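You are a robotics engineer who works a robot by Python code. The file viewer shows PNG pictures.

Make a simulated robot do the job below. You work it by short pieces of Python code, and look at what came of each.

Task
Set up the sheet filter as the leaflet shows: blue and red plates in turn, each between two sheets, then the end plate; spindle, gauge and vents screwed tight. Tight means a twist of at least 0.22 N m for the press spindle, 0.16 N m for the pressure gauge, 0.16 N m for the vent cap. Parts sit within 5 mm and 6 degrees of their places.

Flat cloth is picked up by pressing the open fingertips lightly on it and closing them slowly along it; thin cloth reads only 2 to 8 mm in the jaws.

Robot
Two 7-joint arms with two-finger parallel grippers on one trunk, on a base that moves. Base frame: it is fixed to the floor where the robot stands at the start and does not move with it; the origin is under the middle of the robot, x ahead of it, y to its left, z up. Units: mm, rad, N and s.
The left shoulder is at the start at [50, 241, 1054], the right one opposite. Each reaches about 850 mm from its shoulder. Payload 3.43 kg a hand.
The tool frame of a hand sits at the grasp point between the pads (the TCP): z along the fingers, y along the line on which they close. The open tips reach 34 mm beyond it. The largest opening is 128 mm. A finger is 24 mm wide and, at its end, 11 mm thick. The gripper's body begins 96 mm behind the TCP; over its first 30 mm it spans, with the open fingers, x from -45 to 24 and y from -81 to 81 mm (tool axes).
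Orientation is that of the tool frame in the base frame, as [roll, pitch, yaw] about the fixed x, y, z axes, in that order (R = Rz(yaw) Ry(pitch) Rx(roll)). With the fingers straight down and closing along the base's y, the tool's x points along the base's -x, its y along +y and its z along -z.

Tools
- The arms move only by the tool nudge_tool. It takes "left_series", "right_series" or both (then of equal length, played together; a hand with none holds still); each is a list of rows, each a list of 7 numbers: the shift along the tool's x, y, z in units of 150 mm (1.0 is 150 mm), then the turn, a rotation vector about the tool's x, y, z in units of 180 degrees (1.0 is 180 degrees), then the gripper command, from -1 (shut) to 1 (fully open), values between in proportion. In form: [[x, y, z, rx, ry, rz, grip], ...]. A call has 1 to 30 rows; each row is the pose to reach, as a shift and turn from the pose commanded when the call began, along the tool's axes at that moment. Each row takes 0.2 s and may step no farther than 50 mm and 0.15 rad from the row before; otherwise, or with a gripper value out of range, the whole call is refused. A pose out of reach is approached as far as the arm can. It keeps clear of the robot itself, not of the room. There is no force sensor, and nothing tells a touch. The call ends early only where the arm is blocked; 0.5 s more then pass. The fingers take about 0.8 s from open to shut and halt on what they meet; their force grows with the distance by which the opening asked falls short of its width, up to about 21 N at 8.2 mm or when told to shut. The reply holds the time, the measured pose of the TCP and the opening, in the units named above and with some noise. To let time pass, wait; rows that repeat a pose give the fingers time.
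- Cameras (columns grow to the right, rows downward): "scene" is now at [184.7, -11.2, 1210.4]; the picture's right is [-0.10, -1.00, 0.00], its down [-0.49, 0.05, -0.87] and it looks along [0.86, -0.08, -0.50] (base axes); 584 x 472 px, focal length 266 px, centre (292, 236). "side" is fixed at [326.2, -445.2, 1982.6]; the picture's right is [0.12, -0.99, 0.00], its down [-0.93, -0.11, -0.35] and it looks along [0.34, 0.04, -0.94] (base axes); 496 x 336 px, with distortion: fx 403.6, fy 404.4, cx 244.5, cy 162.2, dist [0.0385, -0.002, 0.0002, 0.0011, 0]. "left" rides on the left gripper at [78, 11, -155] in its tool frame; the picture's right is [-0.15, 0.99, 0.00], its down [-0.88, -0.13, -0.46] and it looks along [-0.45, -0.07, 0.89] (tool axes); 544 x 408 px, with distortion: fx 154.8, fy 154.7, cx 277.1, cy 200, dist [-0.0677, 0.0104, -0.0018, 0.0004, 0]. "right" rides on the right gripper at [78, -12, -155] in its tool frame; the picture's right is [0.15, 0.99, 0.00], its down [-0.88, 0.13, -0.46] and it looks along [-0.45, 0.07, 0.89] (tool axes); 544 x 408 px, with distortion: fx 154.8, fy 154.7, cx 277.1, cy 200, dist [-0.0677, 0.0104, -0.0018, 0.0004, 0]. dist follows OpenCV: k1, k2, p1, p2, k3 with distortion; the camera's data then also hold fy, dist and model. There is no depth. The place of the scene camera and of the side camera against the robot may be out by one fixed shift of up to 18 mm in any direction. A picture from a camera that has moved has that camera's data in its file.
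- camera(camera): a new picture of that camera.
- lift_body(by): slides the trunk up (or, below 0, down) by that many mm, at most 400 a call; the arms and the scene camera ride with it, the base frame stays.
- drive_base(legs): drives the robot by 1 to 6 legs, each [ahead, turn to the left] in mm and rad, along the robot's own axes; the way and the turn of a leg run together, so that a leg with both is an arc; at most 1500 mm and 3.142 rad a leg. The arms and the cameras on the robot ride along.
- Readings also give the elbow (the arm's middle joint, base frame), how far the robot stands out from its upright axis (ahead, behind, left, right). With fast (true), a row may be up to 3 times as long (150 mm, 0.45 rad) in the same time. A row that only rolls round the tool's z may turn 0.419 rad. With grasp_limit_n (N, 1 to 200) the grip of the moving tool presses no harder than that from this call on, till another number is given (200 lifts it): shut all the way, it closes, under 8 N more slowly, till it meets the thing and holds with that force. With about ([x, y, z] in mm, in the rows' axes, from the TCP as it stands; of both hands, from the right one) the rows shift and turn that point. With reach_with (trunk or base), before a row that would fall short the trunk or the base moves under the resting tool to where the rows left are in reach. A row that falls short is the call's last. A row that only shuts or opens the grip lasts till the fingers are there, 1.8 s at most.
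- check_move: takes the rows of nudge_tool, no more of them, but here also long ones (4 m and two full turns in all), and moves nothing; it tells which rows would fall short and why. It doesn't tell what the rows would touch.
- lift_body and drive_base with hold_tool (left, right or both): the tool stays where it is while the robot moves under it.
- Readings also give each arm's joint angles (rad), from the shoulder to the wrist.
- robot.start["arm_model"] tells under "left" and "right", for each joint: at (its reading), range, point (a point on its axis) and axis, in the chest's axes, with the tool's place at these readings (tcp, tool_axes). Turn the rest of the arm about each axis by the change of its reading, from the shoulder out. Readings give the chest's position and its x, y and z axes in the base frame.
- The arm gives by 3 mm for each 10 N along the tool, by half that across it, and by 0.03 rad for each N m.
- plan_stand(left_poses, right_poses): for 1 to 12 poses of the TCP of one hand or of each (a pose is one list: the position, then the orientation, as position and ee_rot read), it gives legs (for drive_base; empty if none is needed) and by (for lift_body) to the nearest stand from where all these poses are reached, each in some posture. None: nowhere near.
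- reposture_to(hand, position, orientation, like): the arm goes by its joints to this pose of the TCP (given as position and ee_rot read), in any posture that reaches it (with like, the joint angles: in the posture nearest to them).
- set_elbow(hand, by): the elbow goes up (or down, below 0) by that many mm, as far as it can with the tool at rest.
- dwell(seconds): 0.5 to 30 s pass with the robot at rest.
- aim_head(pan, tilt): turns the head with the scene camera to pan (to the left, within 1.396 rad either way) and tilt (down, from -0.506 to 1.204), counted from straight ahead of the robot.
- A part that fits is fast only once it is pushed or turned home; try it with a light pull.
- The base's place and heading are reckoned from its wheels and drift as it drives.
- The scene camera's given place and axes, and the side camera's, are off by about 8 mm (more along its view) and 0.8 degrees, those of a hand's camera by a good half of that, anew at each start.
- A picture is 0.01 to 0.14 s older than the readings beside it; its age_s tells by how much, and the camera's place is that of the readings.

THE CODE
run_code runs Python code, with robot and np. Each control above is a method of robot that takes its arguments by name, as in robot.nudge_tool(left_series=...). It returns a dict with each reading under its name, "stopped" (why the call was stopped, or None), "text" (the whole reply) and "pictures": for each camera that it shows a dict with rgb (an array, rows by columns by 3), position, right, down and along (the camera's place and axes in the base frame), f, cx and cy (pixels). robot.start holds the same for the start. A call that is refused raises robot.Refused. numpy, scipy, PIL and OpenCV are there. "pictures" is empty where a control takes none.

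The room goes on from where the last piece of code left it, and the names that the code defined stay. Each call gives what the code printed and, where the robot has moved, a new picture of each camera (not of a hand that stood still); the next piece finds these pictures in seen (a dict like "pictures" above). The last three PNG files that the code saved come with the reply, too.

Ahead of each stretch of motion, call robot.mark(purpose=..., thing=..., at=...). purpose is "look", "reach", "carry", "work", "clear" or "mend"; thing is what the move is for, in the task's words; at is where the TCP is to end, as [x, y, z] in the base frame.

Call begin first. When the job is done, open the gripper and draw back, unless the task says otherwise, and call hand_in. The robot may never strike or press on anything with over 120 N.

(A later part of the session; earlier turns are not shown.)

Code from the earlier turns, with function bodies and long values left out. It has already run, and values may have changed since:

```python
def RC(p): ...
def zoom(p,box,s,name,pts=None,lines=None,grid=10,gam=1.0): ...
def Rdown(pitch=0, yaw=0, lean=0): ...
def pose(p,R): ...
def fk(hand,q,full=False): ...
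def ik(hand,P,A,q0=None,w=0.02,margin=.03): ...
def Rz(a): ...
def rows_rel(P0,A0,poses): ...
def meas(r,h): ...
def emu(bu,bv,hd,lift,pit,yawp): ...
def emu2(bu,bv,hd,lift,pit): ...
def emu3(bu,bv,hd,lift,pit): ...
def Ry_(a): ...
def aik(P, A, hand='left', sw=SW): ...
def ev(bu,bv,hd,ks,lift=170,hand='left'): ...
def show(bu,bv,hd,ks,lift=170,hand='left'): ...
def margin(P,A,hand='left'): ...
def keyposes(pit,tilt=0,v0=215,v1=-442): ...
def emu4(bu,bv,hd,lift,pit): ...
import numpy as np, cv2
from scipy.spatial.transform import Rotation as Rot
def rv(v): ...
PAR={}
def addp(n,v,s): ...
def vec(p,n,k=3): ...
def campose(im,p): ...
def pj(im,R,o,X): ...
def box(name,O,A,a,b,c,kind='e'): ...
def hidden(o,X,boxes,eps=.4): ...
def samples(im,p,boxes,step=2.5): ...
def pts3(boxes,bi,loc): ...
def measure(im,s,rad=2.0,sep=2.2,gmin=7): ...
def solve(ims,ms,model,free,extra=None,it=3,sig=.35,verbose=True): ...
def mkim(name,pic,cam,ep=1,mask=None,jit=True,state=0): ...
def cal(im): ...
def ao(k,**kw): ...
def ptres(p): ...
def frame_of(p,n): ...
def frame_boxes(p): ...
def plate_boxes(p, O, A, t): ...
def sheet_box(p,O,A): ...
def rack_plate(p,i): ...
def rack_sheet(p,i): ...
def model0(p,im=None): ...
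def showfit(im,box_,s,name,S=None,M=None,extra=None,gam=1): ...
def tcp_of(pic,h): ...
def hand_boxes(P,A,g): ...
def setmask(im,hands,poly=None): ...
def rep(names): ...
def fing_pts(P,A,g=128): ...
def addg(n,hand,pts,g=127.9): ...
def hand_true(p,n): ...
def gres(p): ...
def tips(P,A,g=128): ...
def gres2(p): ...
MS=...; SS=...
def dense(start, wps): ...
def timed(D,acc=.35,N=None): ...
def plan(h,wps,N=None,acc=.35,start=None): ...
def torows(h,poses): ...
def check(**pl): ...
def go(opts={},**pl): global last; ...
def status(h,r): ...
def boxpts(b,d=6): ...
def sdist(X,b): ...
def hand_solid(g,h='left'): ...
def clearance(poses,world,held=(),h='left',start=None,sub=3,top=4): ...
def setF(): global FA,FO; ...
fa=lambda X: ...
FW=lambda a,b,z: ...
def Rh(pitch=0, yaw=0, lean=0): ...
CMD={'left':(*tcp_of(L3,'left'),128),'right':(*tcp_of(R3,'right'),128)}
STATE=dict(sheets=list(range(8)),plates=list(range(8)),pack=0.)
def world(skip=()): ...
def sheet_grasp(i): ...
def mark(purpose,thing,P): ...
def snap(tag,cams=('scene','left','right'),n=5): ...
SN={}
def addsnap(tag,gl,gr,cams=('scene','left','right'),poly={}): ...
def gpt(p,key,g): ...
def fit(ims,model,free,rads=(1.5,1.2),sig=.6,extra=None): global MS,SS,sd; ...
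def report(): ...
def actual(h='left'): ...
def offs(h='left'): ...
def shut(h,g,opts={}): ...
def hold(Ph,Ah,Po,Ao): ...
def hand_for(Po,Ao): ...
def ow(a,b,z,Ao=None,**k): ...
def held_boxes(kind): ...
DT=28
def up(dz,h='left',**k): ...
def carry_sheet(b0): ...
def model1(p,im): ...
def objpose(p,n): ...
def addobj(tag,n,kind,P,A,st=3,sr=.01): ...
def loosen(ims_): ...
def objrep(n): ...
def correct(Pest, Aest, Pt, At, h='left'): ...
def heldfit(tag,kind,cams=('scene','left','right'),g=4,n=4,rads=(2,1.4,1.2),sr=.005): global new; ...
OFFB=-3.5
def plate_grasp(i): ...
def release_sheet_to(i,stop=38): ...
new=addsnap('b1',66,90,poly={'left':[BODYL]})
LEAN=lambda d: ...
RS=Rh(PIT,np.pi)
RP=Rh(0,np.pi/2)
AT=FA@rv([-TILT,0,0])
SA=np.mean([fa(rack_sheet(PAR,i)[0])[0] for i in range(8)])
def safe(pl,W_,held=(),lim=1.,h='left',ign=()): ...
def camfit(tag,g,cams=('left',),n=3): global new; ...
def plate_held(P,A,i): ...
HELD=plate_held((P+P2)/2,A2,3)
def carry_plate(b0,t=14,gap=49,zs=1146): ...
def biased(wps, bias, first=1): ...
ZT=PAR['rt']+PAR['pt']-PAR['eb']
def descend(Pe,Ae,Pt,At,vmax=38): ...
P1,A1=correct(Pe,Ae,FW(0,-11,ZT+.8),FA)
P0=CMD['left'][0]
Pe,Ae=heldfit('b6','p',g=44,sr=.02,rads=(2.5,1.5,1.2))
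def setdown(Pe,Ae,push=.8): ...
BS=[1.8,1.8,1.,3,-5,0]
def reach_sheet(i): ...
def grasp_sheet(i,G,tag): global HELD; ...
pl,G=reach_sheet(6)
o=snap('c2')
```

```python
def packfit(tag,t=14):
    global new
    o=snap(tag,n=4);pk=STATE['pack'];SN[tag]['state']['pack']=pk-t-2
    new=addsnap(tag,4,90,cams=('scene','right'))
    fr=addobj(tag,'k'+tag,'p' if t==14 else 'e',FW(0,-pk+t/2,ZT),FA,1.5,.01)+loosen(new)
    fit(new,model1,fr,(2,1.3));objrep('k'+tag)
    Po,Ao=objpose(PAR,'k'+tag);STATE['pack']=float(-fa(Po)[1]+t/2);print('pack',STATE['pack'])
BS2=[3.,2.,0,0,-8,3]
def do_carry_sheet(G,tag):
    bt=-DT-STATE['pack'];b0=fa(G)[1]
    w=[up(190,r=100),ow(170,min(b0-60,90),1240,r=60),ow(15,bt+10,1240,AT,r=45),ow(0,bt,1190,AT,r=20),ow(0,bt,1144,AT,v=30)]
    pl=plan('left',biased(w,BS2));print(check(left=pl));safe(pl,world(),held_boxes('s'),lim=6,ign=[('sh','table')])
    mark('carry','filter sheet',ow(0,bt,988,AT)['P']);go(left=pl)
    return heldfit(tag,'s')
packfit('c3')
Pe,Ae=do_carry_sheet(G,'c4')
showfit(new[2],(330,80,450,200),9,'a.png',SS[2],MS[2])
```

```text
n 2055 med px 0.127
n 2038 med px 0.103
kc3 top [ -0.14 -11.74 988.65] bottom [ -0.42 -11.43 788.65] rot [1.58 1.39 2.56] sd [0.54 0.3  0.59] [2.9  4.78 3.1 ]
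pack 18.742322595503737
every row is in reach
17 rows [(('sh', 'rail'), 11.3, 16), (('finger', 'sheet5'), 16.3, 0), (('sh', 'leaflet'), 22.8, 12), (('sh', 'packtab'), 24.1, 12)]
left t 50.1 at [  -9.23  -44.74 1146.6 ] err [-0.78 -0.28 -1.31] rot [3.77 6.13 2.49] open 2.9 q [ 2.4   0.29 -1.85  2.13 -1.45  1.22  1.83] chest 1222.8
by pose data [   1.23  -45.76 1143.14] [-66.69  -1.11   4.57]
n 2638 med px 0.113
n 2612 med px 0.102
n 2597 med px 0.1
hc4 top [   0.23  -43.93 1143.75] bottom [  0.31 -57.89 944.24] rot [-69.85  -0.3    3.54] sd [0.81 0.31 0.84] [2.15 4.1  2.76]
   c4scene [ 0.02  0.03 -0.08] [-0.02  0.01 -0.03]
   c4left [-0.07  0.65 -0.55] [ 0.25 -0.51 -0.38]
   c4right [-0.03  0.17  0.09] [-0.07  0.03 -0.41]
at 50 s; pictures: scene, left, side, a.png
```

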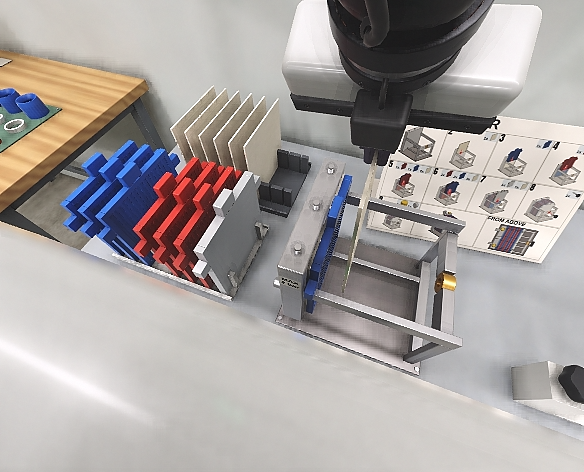

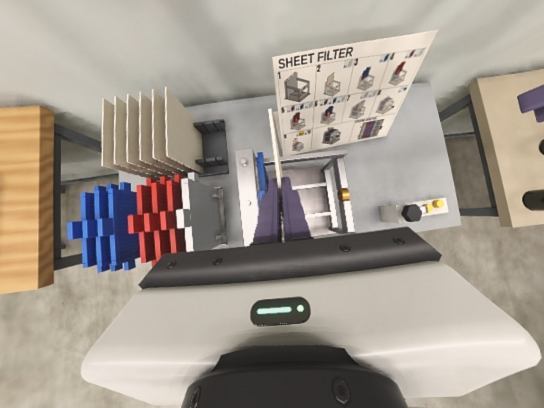

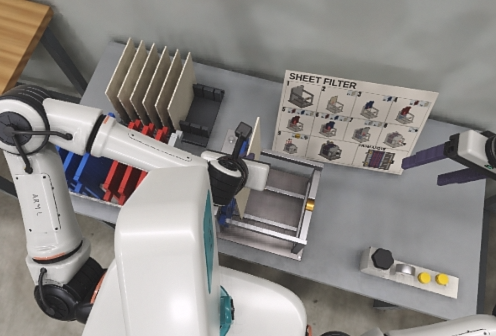

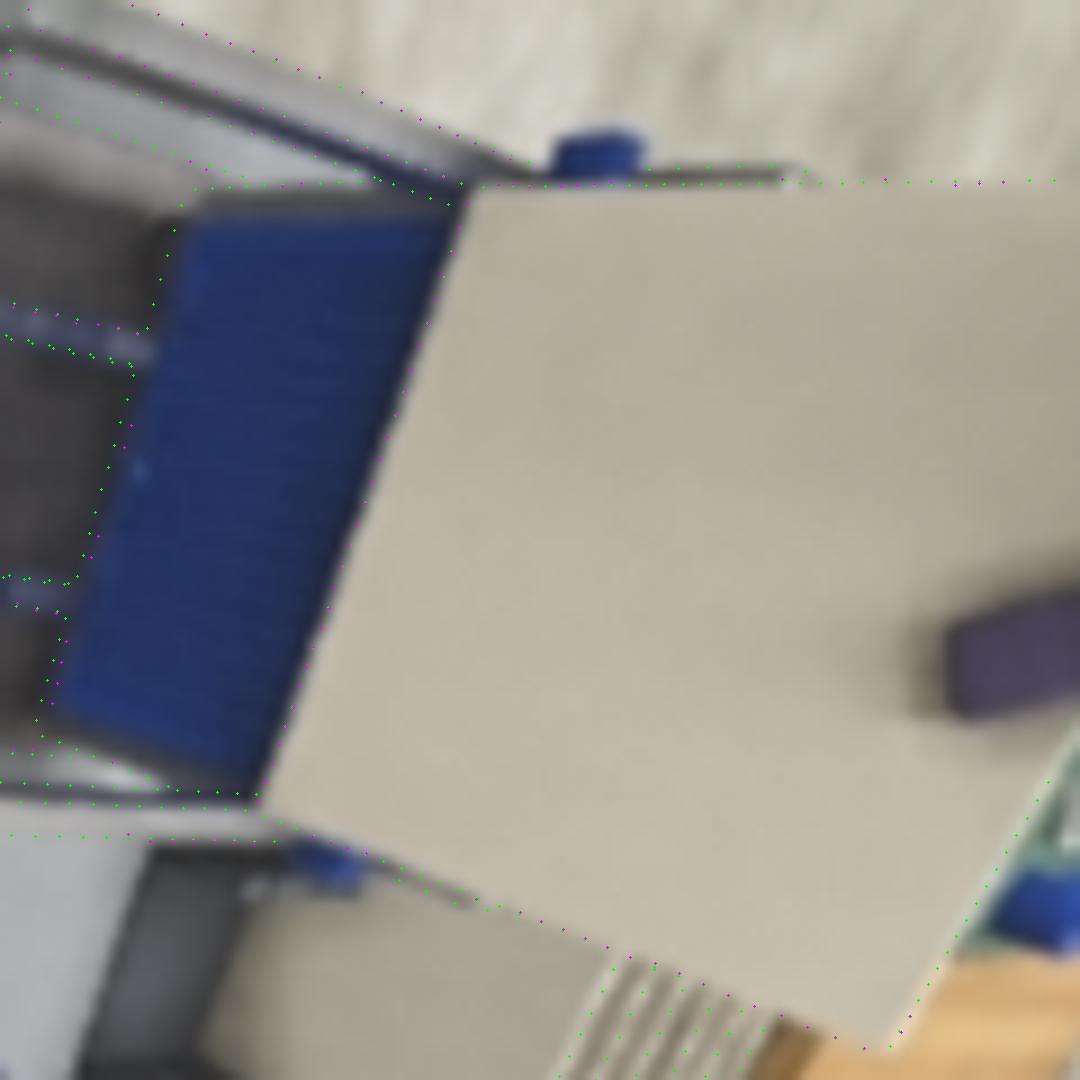

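```python
def lower_sheet(Pe,Ae,tag):
    bt=-DT-STATE['pack']
    assert abs(fa(Pe)[0])<6 and abs(fa(Pe+Ae@[0,0,-200.])[0])<7
    pl=plan('left',descend(Pe,Ae,FW(0,bt,ZT+.2),AT));go(left=pl)
    Pe,Ae=heldfit(tag,'s',cams=('left','right','scene'),n=3)
    top=fa(Pe);bot=fa(Pe+Ae@[0,0,-200.])
    assert abs(bot[2]-788.8)<2.6 and abs(bot[0])<3 and top[1]-bot[1]>10 and top[1]<bt+2.5,(top,bot)
    STATE['foot']=float(-bot[1]+2.2)
BPG=[2.6,1.4,-1.3,0,-2,0]
def release_and_reach(i,name):
    Gp=plate_grasp(i);P0,A0,_=CMD['left'];ax=AT[:,2]
    w=[dict(P=P0+ax*42,A=A0,g=9,v=30),dict(P=P0+ax*100,g=9,r=40),dict(P=Gp+FA@np.array([0,-15,105.]),g=66,r=55),dict(P=Gp+[0,0,36],A=RP,g=66,r=10),dict(P=Gp,A=RP,g=66,v=22)]
    pl=plan('left',biased(w,BPG,2));print(check(left=pl));safe(pl,world(),lim=-.5)
    mark('clear','filter sheet',P0+ax*90);go(left=[(P0,A0,9)])
    mark('reach',name,Gp);go(left=pl);return Gp
def grasp_plate(i,Gp,tag):
    global HELD
    P,A=camfit(tag,66);e=(P-Gp)@FA;er=Rot.from_matrix(A@RP.T).as_rotvec()@FA;print('at grasp',e,er*1000)
    assert abs(e[0])<5 and abs(e[1])<3.5 and abs(e[2])<4
    P0,A0,_=CMD['left']
    if abs(e[0])>1.3 or abs(e[1])>1.5:
        P1=P0+FA@np.array([-e[0]*.85,-e[1]*.85,0]);go(left=[(P1,A0,66),(P1,A0,0)])
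    else: go(left=[(P0,A0,0)])
    assert 42<last['left_opening']<46
    P,A=camfit(tag+'c',44);print('closed',(P-Gp)@FA,Rot.from_matrix(A@RP.T).as_rotvec()@FA*1000)
    HELD=plate_held(P,A,i);STATE['plates'].remove(i)
def leanfit(tag):
    global new
    o=snap(tag,n=4);pk=STATE['pack'];d=STATE['foot']-2-pk-2
    new=addsnap(tag,44,90,cams=('scene','right'))
    fr=addobj(tag,'k'+tag,'s',FW(0,-pk-2.2,ZT-3.5),LEAN(d),2,.015)+loosen(new)
    fit(new,model1,fr,(2,1.3));objrep('k'+tag)
    Po,Ao=objpose(PAR,'k'+tag);STATE['foot']=float(max(-fa(Po+Ao@[s*100,-2,-200.])[1] for s in(-1,1)));print('foot',STATE['foot'],'pack',pk)
    showfit(new[0],(270,150,450,350),5.5,'a.png',SS[0],MS[0])
lower_sheet(Pe,Ae,'c5')
Gp=release_and_reach(6,'red plate')
grasp_plate(6,Gp,'d1')
leanfit('d2')
```

```text
left t 52.0 at [-10.06 -48.93 990.7 ] err [-1.38 -1.69 -1.54] rot [2.37 2.87 1.  ] open 2.9 q [ 2.14  0.09 -2.12  2.21 -1.95  1.08  2.24] chest 1222.5
by pose data [  1.06 -49.08 987.65] [-71.19  -4.69  -1.42]
n 2450 med px 0.119
n 2443 med px 0.103
n 2435 med px 0.102
hc5 top [  0.2  -48.03 988.32] bottom [  1.08 -62.39 788.83] rot [-71.9   -4.43  -1.63] sd [0.92 0.41 1.19] [3.63 4.71 4.38]
   c5left [ 0.42 -0.35  0.01] [1.87 0.56 0.14]
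   c5right [ 0.04 -0.02  0.15] [ 0.35 -0.62  0.52]
   c5scene [-0.07 -0.03  0.02] [-0.07 -0.03 -0.03]
every row is in reach
17 rows [(('finger', 'packtab'), 2.4, 1), (('tip', 'pl6'), 2.6, 16), (('finger', 'pack'), 5.4, 0), (('tip', 'tab6'), 8.9, 15)]
left t 53.0 at [-10.36 -48.38 989.8 ] err [-1.68 -1.13 -2.44] rot [2.37 2.87 1.  ] open 8.3 q [ 2.13  0.09 -2.12  2.21 -1.95  1.08  2.25] chest 1222.4
left t 56.9 at [-15.15 222.63 982.5 ] err [-2.76 -2.53 -1.56] rot [ 3.01  5.59 -2.36] open 66.3 q [ 2.04  1.07 -2.15  2.09 -1.45  1.33 -0.62] chest 1223.4
n 537 med px 0.154
n 531 med px 0.134
at grasp [ 0.05 -1.15 -2.37] [ 4.8   6.68 -0.8 ]
left t 58.0 at [-15.43 223.09 982.5 ] err [-3.04 -2.07 -1.56] rot [-4.    3.6  -2.38] open 43.9 q [ 2.04  1.07 -2.15  2.1  -1.45  1.33 -0.63] chest 1223.4
n 535 med px 0.155
n 524 med px 0.148
closed [-0.35 -0.76 -2.59] [-1.47  2.27 -1.54]
n 1464 med px 0.132
n 1441 med px 0.113
kd2 top [  0.2  -20.16 985.49] bottom [  0.36 -60.57 789.62] rot [-203.43   -1.     -1.67] sd [0.86 0.35 1.08] [3.05 7.86 4.11]
foot 62.68503159119797 pack 18.742322595503737
at 58 s; pictures: scene, left, side, a.png
```

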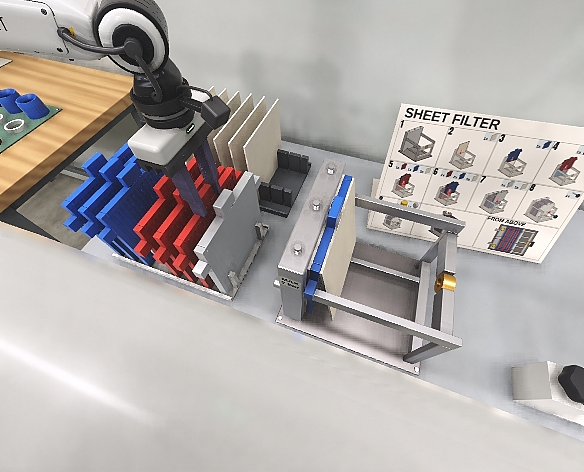

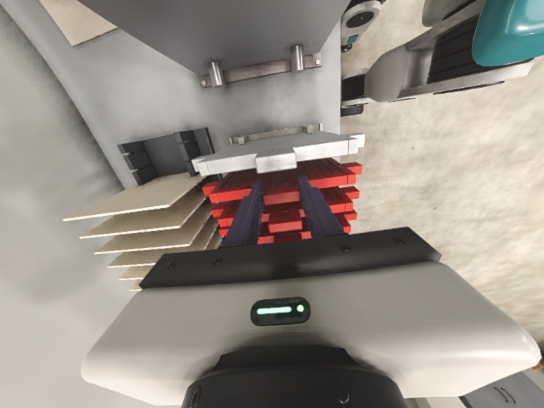

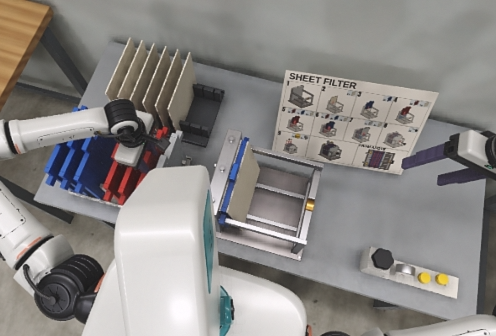

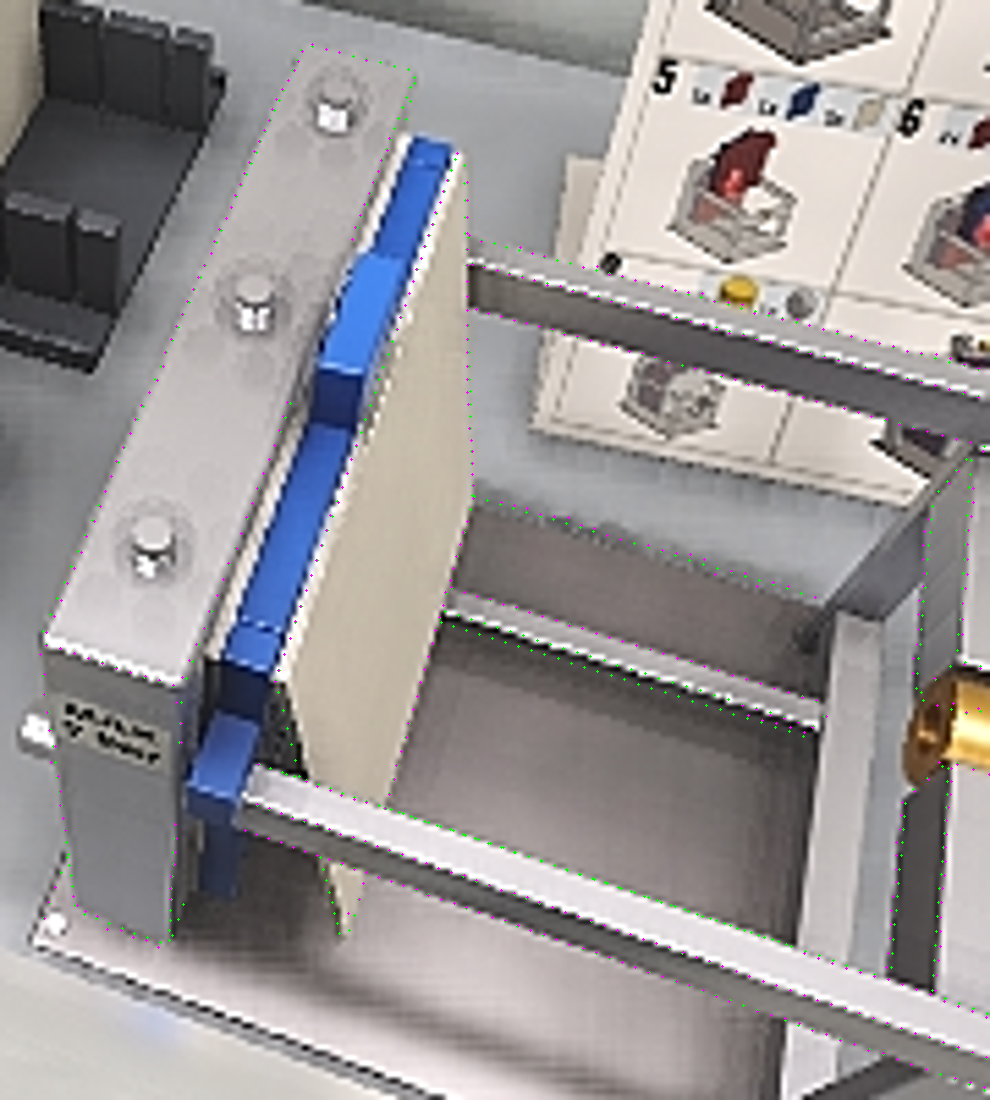

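```python
BPG[2]=.3
BP=[0,0,0,0,-2,0]
def do_carry_plate(Gp,tag,name,t=14):
    gap=STATE['foot']-STATE['pack']+6;k='p' if t==14 else 'e'
    pl=plan('left',biased(carry_plate(fa(Gp)[1]-OFFB,t,gap,1144),BP),acc=.3);print(check(left=pl));safe(pl,world(),held_boxes(k),lim=6,ign=[('pl','table')])
    mark('carry',name,ow(0,-STATE['pack']-4-t/2,ZT)['P']);go(left=pl)
    return heldfit(tag,k,g=44,sr=.01,n=3)
def insert_plate(Pe,Ae,tag,t=14):
    assert abs(fa(Pe)[0])<6 and abs(fa(Pe+Ae@[0,0,-200.])[0])<7
    bi=-(STATE['foot']+5+t/2);home=-(STATE['pack']+4+t/2)
    w=descend(Pe,Ae,FW(.4,bi,ZT+4),FA);w[-1]['r']=3
    P1,A1=w[-1]['P'],w[-1]['A'];d=home+2.6-bi
    w+=[dict(P=P1+FA@np.array([.3,d-7,0]),A=A1,v=15),dict(P=P1+FA@np.array([.3,d,-.3]),A=A1,v=6)]
    pl=plan('left',w);go(left=pl)
    Pe,Ae=heldfit(tag,'p' if t==14 else 'e',g=44,sr=.02,rads=(2.5,1.5,1.2),n=3);print('home',home)
    zoom(new[0]['pic'],(270,170,450,360),6,'b.png',grid=0)
    return Pe,Ae,home
Pe,Ae=do_carry_plate(Gp,'d3','red plate')
Pe,Ae,home=insert_plate(Pe,Ae,'d4')
```

```text
every row is in reach
17 rows [(('pl', 'rail'), 10.9, 16), (('pl', 'packtab'), 17.5, 12), (('tip', 'tab7'), 18.9, 0), (('pl', 'stud'), 19.3, 11)]
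left t 61.8 at [  -4.24  -82.54 1177.5 ] err [-4.24 -2.59 -1.91] rot [-2.49  3.6  -2.38] open 43.9 q [ 2.27  0.11 -1.81  1.48 -0.87  1.51 -0.31] chest 1223.9
by pose data [  -4.34  -78.82 1143.65] [-2.27  3.26 -0.86]
n 2274 med px 0.127
n 2269 med px 0.104
n 2264 med px 0.101
hd3 top [  -3.07  -78.1  1143.59] bottom [ -2.9  -78.2  943.59] rot [-0.53 -0.86  0.63] sd [0.36 0.22 0.44] [1.47 2.32 1.54]
   d3scene [ 0.    0.12 -0.01] [-0.04 -0.05  0.02]
   d3left [ 0.74  0.37 -0.28] [ 1.47  1.09 -0.39]
   d3right [-0.24 -0.28  0.3 ] [ 0.94 -1.23  1.04]
left t 64.6 at [   1.27  -34.   1027.2 ] err [-2.53 -4.99 -0.19] rot [-10.02   2.74  -0.75] open 43.9 q [ 2.09  0.24 -2.03  1.78 -1.1   1.18 -0.24] chest 1224.2
by pose data [  1.52 -29.56 991.19] [-8.17  2.48 -0.99]
n 2558 med px 0.148
n 2513 med px 0.114
n 2491 med px 0.11
hd4 top [  2.09 -29.75 991.25] bottom [  2.1  -30.95 791.26] rot [-5.98 -0.07 -0.57] sd [0.53 0.35 0.61] [2.76 4.72 3.03]
   d4scene [-0.   -0.03  0.1 ] [-0.06  0.02 -0.01]
   d4left [ 1.06  0.07 -0.24] [-1.31 -1.35 -1.03]
   d4right [0.22 0.11 0.46] [ 0.56 -1.3  -0.73]
home -29.742322595503737
at 65 s; pictures: scene, left, side, b.png
```

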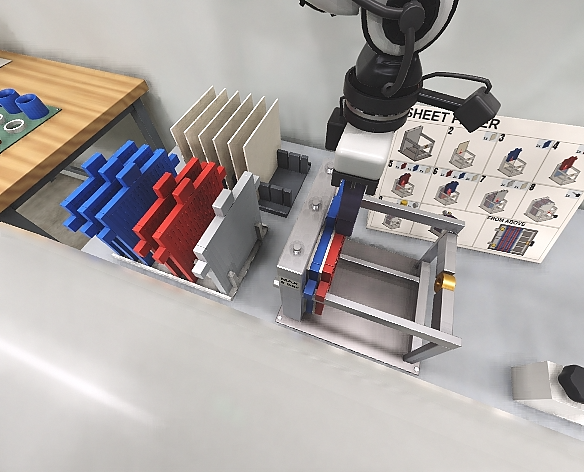

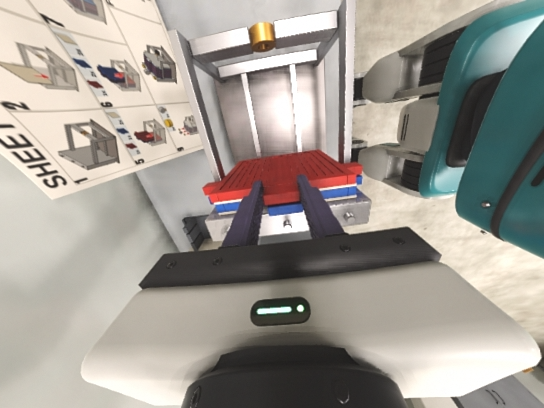

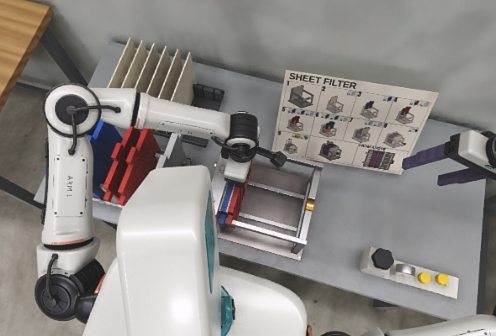

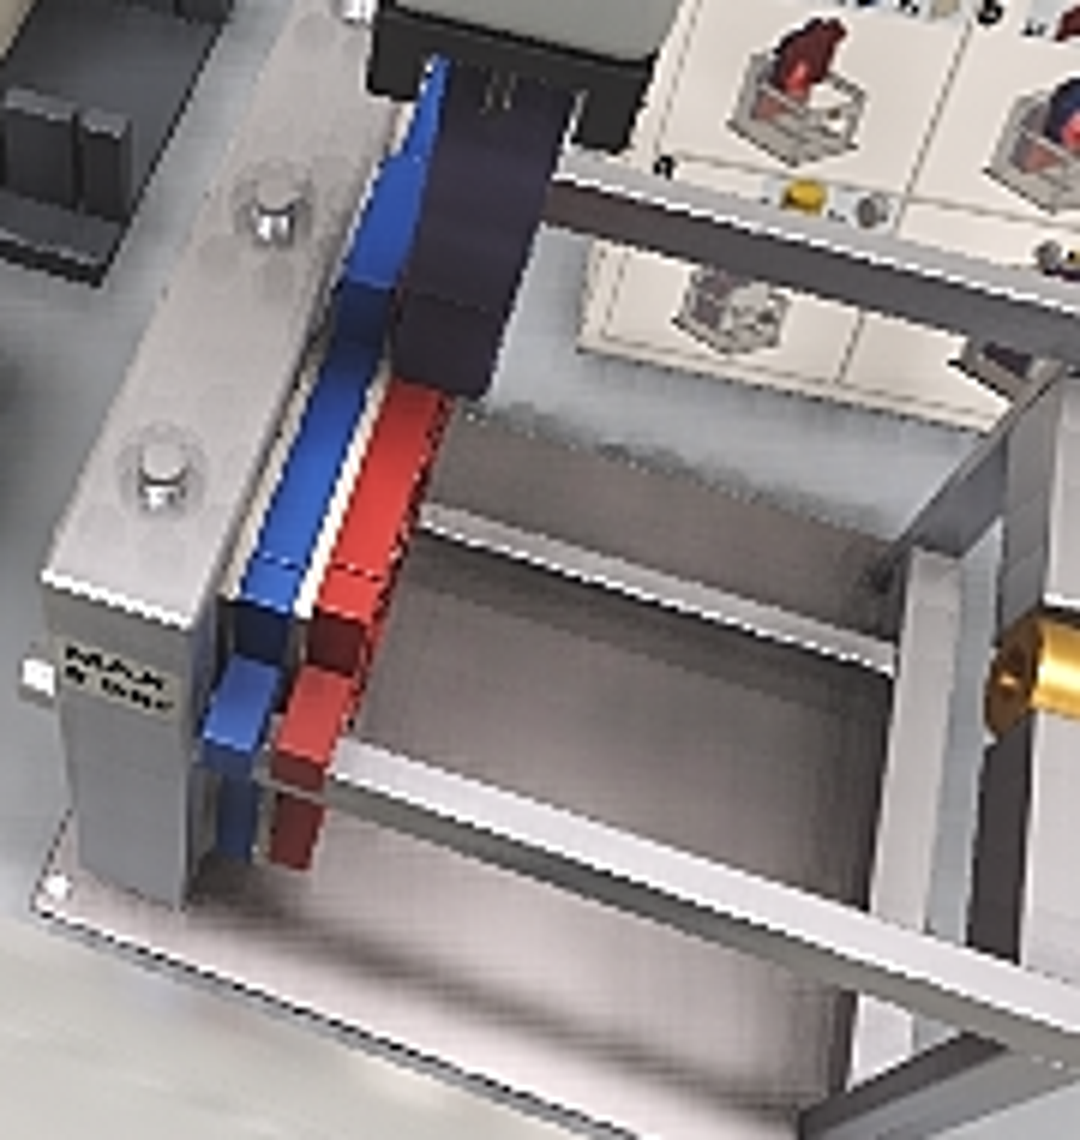

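```python
def setdown(Pe,Ae,home):
    e=fa(Pe);dz=ZT-.2-e[2];P0,A0,_=CMD['left'];gap=home-e[1]
    P1=P0+FA@np.array([np.clip(-e[0]*.8,-2,2),np.clip(gap*1.0-.6,-1,3),np.clip(dz,-4.5,0)])
    go(left=[(P1,A0,0),(P1,A0,62)])
def after_plate(Pe,Ae,home,name,i,tag,t=14):
    mark('clear',name,CMD['left'][0]+[0,0,60])
    setdown(Pe,Ae,home); STATE['pack']=-home+t/2
    pl,G=reach_sheet(i);print(check(left=pl));safe(pl,world(),lim=.5,ign=[('tip','pack'),('tip','packtab'),('finger','packtab')])
    mark('reach','filter sheet',G);go(left=pl)
    grasp_sheet(i,G,tag);packfit(tag+'p');zoom(new[0]['pic'],(270,150,450,350),5.5,'b.png',grid=0);return G
BS=[1.8,.8,1.,3,-6,2]
G=after_plate(Pe,Ae,home,'red plate',5,'e1')
Pe,Ae=do_carry_sheet(G,'e2')
```

```text
left t 65.2 at [   1.26  -30.86 1023.  ] err [-0.87 -1.26 -0.83] rot [-6.01  3.74 -1.75] open 61.8 q [ 2.09  0.24 -2.04  1.78 -1.11  1.17 -0.24] chest 1224.3
every row is in reach
18 rows [(('finger', 'sheet4'), 5.3, 17), (('tip', 'sheet5'), 7.0, 17), (('finger', 'sheet5'), 7.3, 17), (('tip', 'sheet4'), 13.4, 17)]
left t 69.3 at [241.03 230.67 950.8 ] err [-1.17  0.04 -1.16] rot [-3.51  4.99  1.52] open 20.3 q [ 1.8   0.74 -2.16  1.48 -1.82  0.76  0.93] chest 1221.9
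n 281 med px 0.373
n 277 med px 0.281
at grasp [-0.56 -1.38 -0.95] [0.06 0.42 0.75]
left t 70.0 at [242.07 230.54 951.  ] err [-0.14 -1.27 -0.96] rot [-4.36  4.99  0.99] open 3.4 q [ 1.8   0.74 -2.16  1.48 -1.81  0.76  0.93] chest 1221.9
n 243 med px 0.295
n 244 med px 0.267
closed [-0.6  -1.04 -0.88] [-1.34  2.22  1.25]
n 1843 med px 0.132
n 1825 med px 0.102
ke1p top [  0.87 -29.86 988.78] bottom [  0.82 -29.62 788.78] rot [ 1.19  0.24 -0.11] sd [0.52 0.34 0.57] [4.98 4.6  4.09]
pack 36.85549498189833
every row is in reach
17 rows [(('sh', 'rail'), 11.3, 16), (('sh', 'leaflet'), 13.8, 12), (('finger', 'sheet4'), 14.5, 0), (('tip', 'sheet4'), 22.2, 0)]
left t 73.9 at [  -9.81  -62.78 1146.8 ] err [-2.21 -0.14 -0.31] rot [-3.75  3.11  1.75] open 2.8 q [ 2.42  0.23 -1.85  2.09 -1.43  1.19  1.84] chest 1223.2
by pose data [   0.07  -64.   1144.82] [-74.58  -3.99   3.27]
n 2460 med px 0.126
n 2438 med px 0.104
n 2427 med px 0.101
he2 top [  -0.28  -62.33 1144.95] bottom [  0.42 -77.8  945.55] rot [-77.43  -3.36   4.57] sd [0.79 0.32 0.76] [2.25 3.96 2.89]
   e2scene [-0.03  0.03 -0.  ] [-0.05  0.01 -0.08]
   e2left [ 0.54  0.61 -0.53] [-0.01 -0.71 -0.31]
   e2right [-0.02 -0.07  0.06] [ 0.24 -0.37 -0.05]
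at 74 s; pictures: scene, left, side, b.png
```

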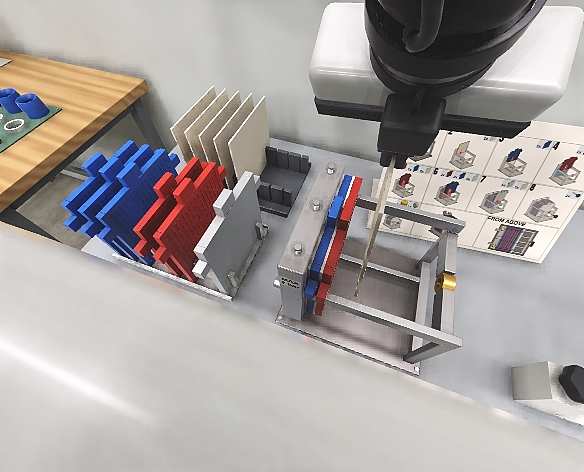

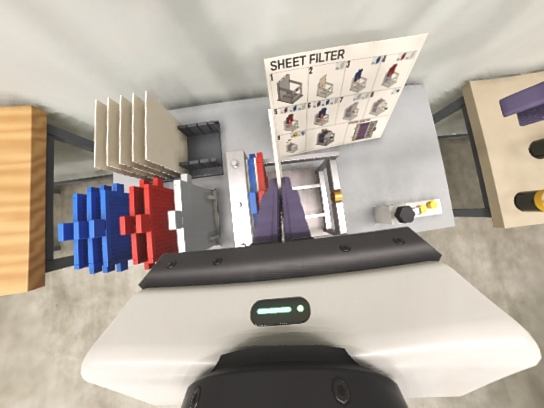

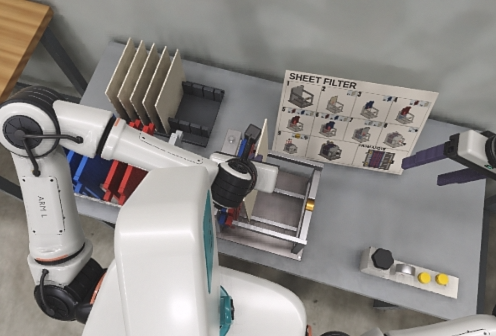

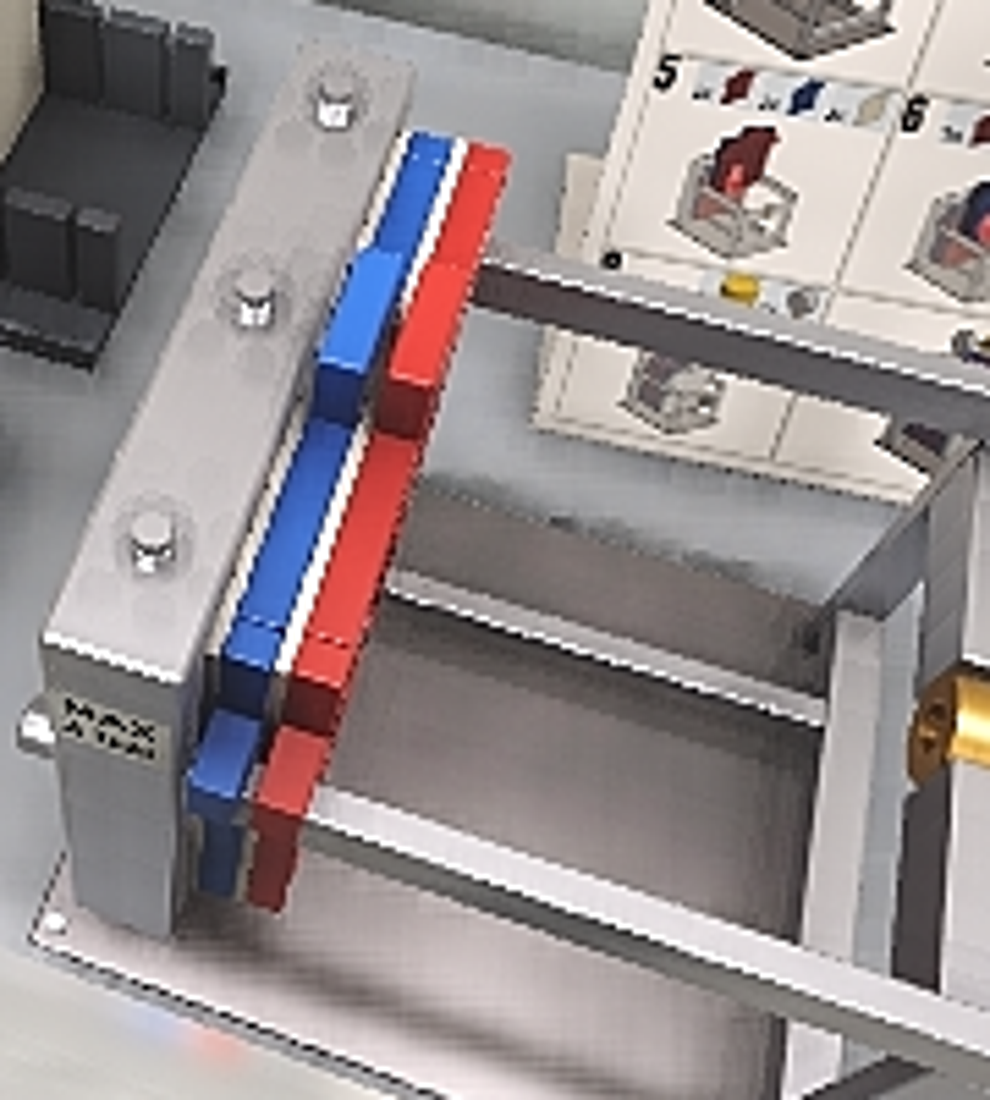

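```python
_world=world
def world(skip=()):
    B=[b for b in _world(skip) if b['name']!='leaflet']
    return B+[box('leaflet',FO,FA,(212,345),(-510,-60),(741,1008))]
BP=[1.3,0,0,0,-2,0]
def insert_plate(Pe,Ae,tag,t=14):
    assert abs(fa(Pe)[0])<6 and abs(fa(Pe+Ae@[0,0,-200.])[0])<7
    bi=-(STATE['foot']+5+t/2);home=-(STATE['pack']+4+t/2)
    ea=fa(Pe)[0]-fa(CMD['left'][0]+CMD['left'][1]@HELD[0])[0]   # present error along the rails' gap
    at=.6*(ea+1.3); print('ea',ea)
    w=descend(Pe,Ae,FW(at,bi,ZT+3.6),FA);w[-1]['r']=3
    P1,A1=w[-1]['P'],w[-1]['A'];d=home+1.8-bi
    w+=[dict(P=P1+FA@np.array([.2,d-7,0]),A=A1,v=15),dict(P=P1+FA@np.array([.2,d,-.3]),A=A1,v=6)]
    pl=plan('left',w);go(left=pl)
    Pe,Ae=heldfit(tag,'p' if t==14 else 'e',g=44,sr=.02,rads=(2.5,1.5,1.2),n=3);print('home',home)
    zoom(new[0]['pic'],(270,170,450,360),6,'b.png',grid=0)
    return Pe,Ae,home
lower_sheet(Pe,Ae,'e3')
Gp=release_and_reach(2,'blue plate')
grasp_plate(2,Gp,'f1')
leanfit('f2')
```

```text
left t 76.0 at [ -9.72 -64.59 991.8 ] err [-2.4   0.56  1.53] rot [-1.    1.36 -0.26] open 2.8 q [ 2.17  0.02 -2.13  2.16 -1.91  1.04  2.26] chest 1223.5
by pose data [  0.67 -65.16 989.35] [-65.29  -1.23  -5.77]
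n 2144 med px 0.125
n 2215 med px 0.105
n 2208 med px 0.102
he3 top [ -0.4  -64.6  989.05] bottom [ -0.24 -78.06 789.5 ] rot [-67.33  -1.03  -5.99] sd [0.92 0.4  1.19] [3.59 4.65 4.34]
   e3left [-0.37 -0.47 -1.25] [-0.2  -1.06 -0.24]
   e3right [ 0.08 -0.26  0.21] [ 0.57 -1.3   0.32]
   e3scene [-0.07  0.02 -0.01] [-0.08 -0.02 -0.09]
every row is in reach
17 rows [(('finger', 'packtab'), 2.0, 1), (('tip', 'pl2'), 4.2, 16), (('finger', 'pack'), 4.2, 0), (('tip', 'tab2'), 8.9, 15)]
left t 76.8 at [-10.23 -63.96 989.4 ] err [-2.91  1.19 -0.87] rot [-1.    1.36 -0.26] open 8.1 q [ 2.16  0.01 -2.13  2.16 -1.91  1.04  2.26] chest 1223.3
left t 80.7 at [-15.71 393.2  985.  ] err [-3.39 -0.03 -0.66] rot [-6.    3.59 -0.38] open 66.1 q [ 2.14  1.45 -2.2   1.86 -1.52  1.49 -1.18] chest 1223.2
n 891 med px 0.258
n 873 med px 0.245
at grasp [-0.78  1.47 -0.07] [-1.02  2.02 -0.43]
left t 81.9 at [-15.46 393.54 985.1 ] err [-3.14  0.32 -0.56] rot [-6.    3.59  1.62] open 43.9 q [ 2.14  1.45 -2.2   1.86 -1.52  1.49 -1.18] chest 1223.2
n 895 med px 0.262
n 887 med px 0.251
closed [-0.59  1.84  0.05] [-1.04  0.81 -0.03]
n 1634 med px 0.144
n 1624 med px 0.104
kf2 top [ -0.36 -38.39 985.79] bottom [ -0.27 -76.67 789.49] rot [-192.58   -0.53   -1.02] sd [0.89 0.34 1.08] [2.93 7.9  3.86]
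foot 78.72725797598054 pack 36.85549498189833
at 82 s; pictures: scene, left, side, a.png
```

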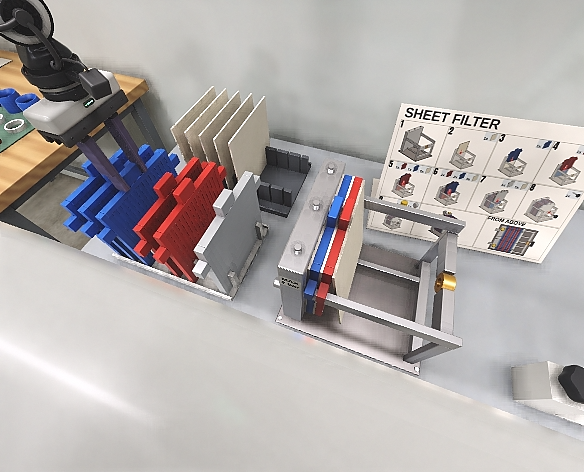

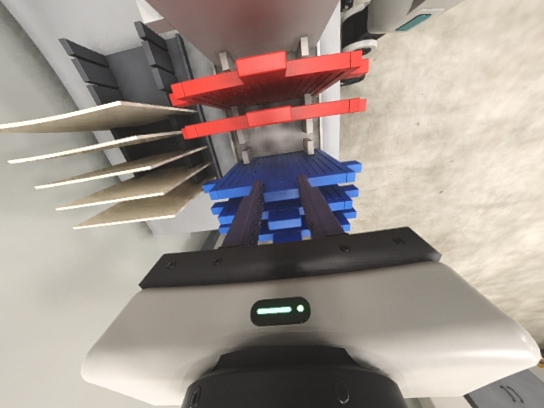

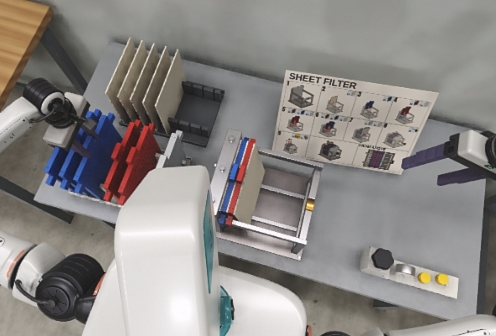

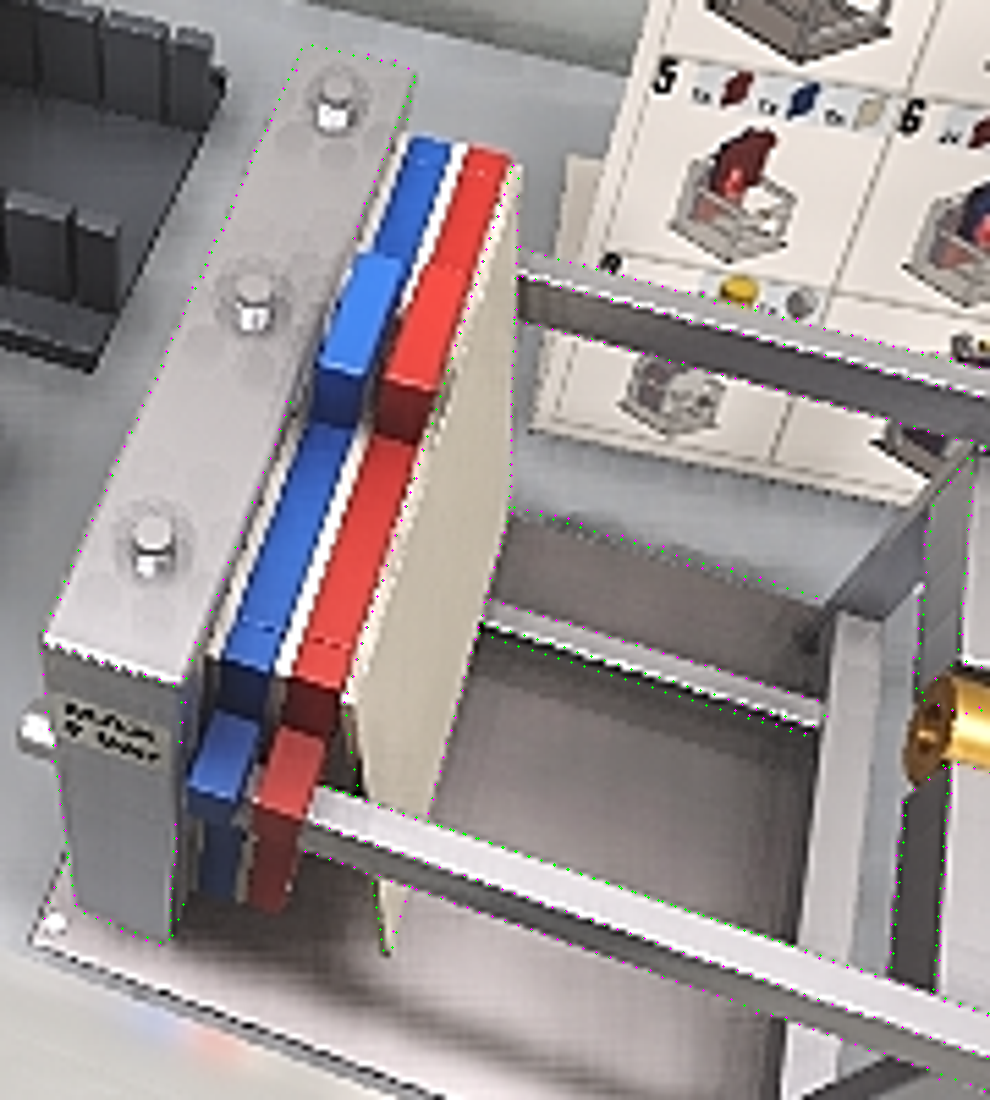

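```python
Pe,Ae=do_carry_plate(Gp,'f3','blue plate')
Pe,Ae,home=insert_plate(Pe,Ae,'f4')
```

```text
every row is in reach
21 rows [(('pl', 'rail'), 10.9, 20), (('pl', 'packtab'), 17.3, 16), (('pl', 'stud'), 19.3, 14), (('tip', 'tab1'), 25.2, 0)]
left t 86.6 at [   0.37  -94.55 1182.  ] err [-0.93 -1.16 -0.05] rot [-4.97  3.59  1.62] open 43.9 q [ 2.3   0.06 -1.86  1.42 -0.81  1.49 -0.35] chest 1223.6
by pose data [  -0.3   -93.16 1144.83] [-4.89  4.58  1.53]
n 2128 med px 0.128
n 2133 med px 0.104
n 2127 med px 0.104
hf3 top [   1.04  -92.78 1145.13] bottom [  0.98 -92.97 945.13] rot [-0.91  0.32  0.75] sd [0.35 0.23 0.43] [1.48 2.2  1.48]
   f3scene [ 0.05  0.11 -0.03] [-0.02 -0.07 -0.02]
   f3left [ 0.65 -0.01 -0.3 ] [ 1.93  1.68 -0.28]
   f3right [-0.15 -0.58  0.56] [ 0.76 -0.72  0.53]
ea -0.3315850826898188
left t 89.3 at [   0.08  -48.99 1026.6 ] err [-0.94 -2.3  -1.5 ] rot [-7.88  2.91  2.37] open 43.9 q [ 2.12  0.17 -2.06  1.75 -1.05  1.14 -0.24] chest 1224.0
by pose data [ -1.2  -48.42 989.23] [-7.97  1.61  0.26]
n 2257 med px 0.144
n 2249 med px 0.124
n 2232 med px 0.113
hf4 top [  0.46 -47.78 989.46] bottom [  0.67 -48.68 789.46] rot [-4.49 -1.07 -1.15] sd [0.52 0.34 0.59] [2.78 4.61 2.9 ]
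   f4scene [-0.06 -0.11  0.1 ] [-0.04  0.   -0.05]
   f4left [ 1.78  0.63 -0.64] [ 0.38 -0.39  0.43]
   f4right [-0.1   0.08  0.64] [ 0.39 -2.32 -0.5 ]
home -47.85549498189833
at 89 s; pictures: scene, left, side, b.png
```

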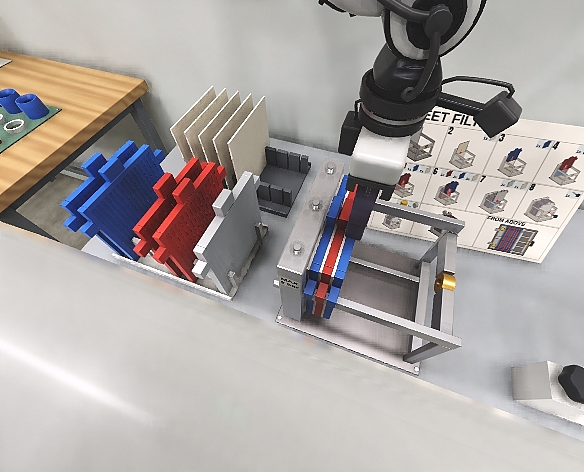

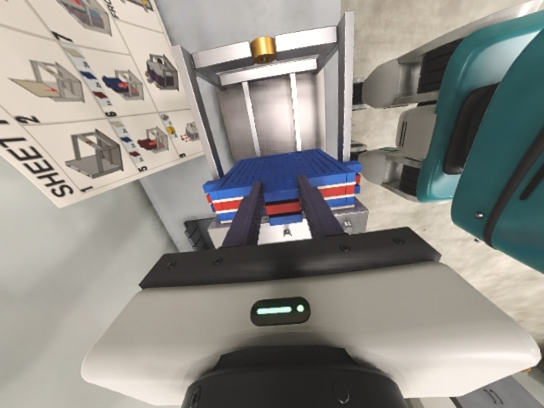

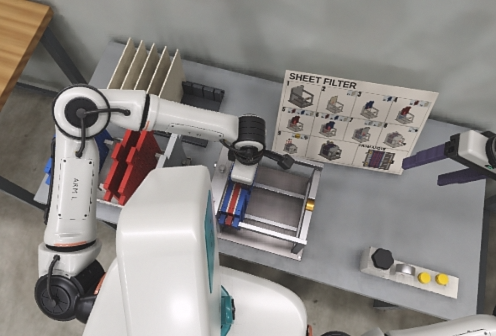

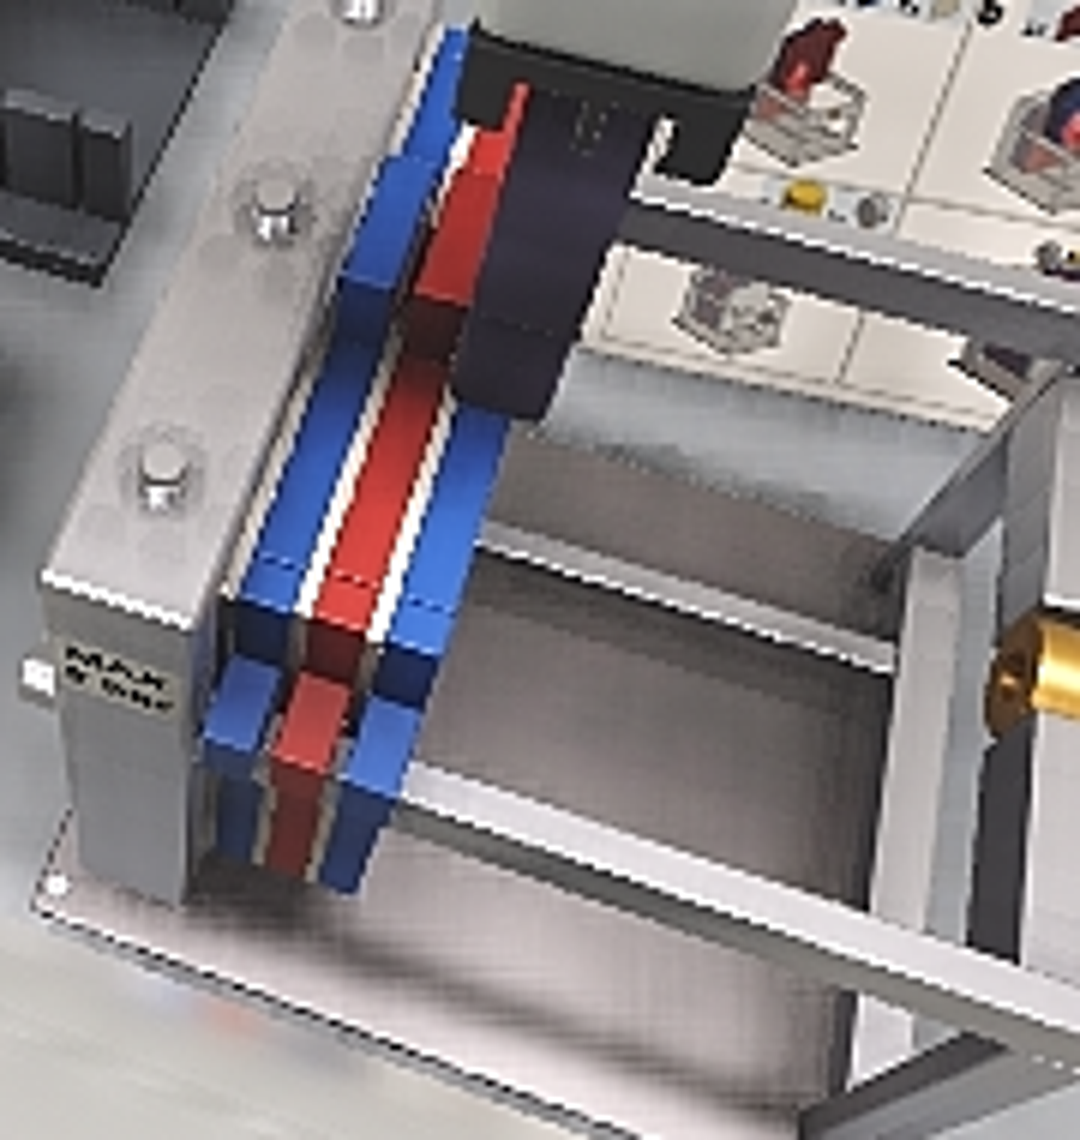

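```python
ZT=988.4
BS=[2.2,1.3,1.3,3,-6,1]
G=after_plate(Pe,Ae,home,'blue plate',4,'g1')
Pe,Ae=do_carry_sheet(G,'g2')
```

```text
left t 90.2 at [   1.66  -47.52 1025.9 ] err [ 1.01 -0.15 -0.94] rot [0.12 5.91 2.38] open 61.7 q [ 2.12  0.17 -2.06  1.75 -1.05  1.15 -0.24] chest 1223.7
every row is in reach
18 rows [(('finger', 'sheet3'), 4.9, 17), (('tip', 'sheet4'), 6.6, 17), (('finger', 'sheet4'), 6.9, 17), (('tip', 'sheet3'), 13.0, 16)]
left t 94.3 at [240.89 269.16 952.  ] err [-1.72  0.15 -0.26] rot [-2.49  4.   -2.86] open 20.2 q [ 1.81  0.81 -2.17  1.46 -1.77  0.74  0.8 ] chest 1222.0
n 229 med px 0.31
n 230 med px 0.211
at grasp [-1.01 -0.31  0.47] [ 0.23  0.3  -0.72]
left t 95.0 at [240.86 268.75 951.9 ] err [-1.75 -0.26 -0.36] rot [-2.49  4.   -2.86] open 3.0 q [ 1.81  0.81 -2.17  1.46 -1.77  0.74  0.8 ] chest 1222.0
n 192 med px 0.361
n 192 med px 0.181
closed [-1.26 -0.94  0.4 ] [-0.31  0.69 -1.61]
n 1708 med px 0.138
n 1702 med px 0.104
kg1p top [  0.63 -48.03 989.18] bottom [  0.57 -47.8  789.18] rot [ 1.15  0.33 -0.45] sd [0.53 0.29 0.52] [3.93 4.62 3.5 ]
pack 55.03084569181478
every row is in reach
18 rows [(('sh', 'rail'), 11.3, 17), (('finger', 'sheet3'), 15.3, 0), (('tip', 'sheet3'), 23.0, 1), (('sh', 'packtab'), 23.9, 13)]
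left t 99.0 at [ -10.8   -82.09 1150.2 ] err [-2.54 -1.37  1.82] rot [0.45 5.83 2.27] open 3.0 q [ 2.42  0.16 -1.84  2.03 -1.41  1.2   1.84] chest 1222.6
by pose data [   0.06  -82.98 1145.84] [-68.05  -3.     4.87]
n 2247 med px 0.115
n 2225 med px 0.111
n 2218 med px 0.103
hg2 top [  -0.35  -83.4  1146.94] bottom [  0.39 -95.62 947.32] rot [-61.16  -3.42   8.33] sd [0.65 0.34 0.65] [2.27 3.32 2.87]
   g2scene [-0.06 -0.02  0.03] [-0.02 -0.05 -0.06]
   g2left [ 0.41  0.95 -0.43] [-0.3  -1.36 -0.53]
   g2right [-0.15  0.18 -0.04] [-0.37 -0.62 -1.44]
at 99 s; pictures: scene, left, side, b.png
```

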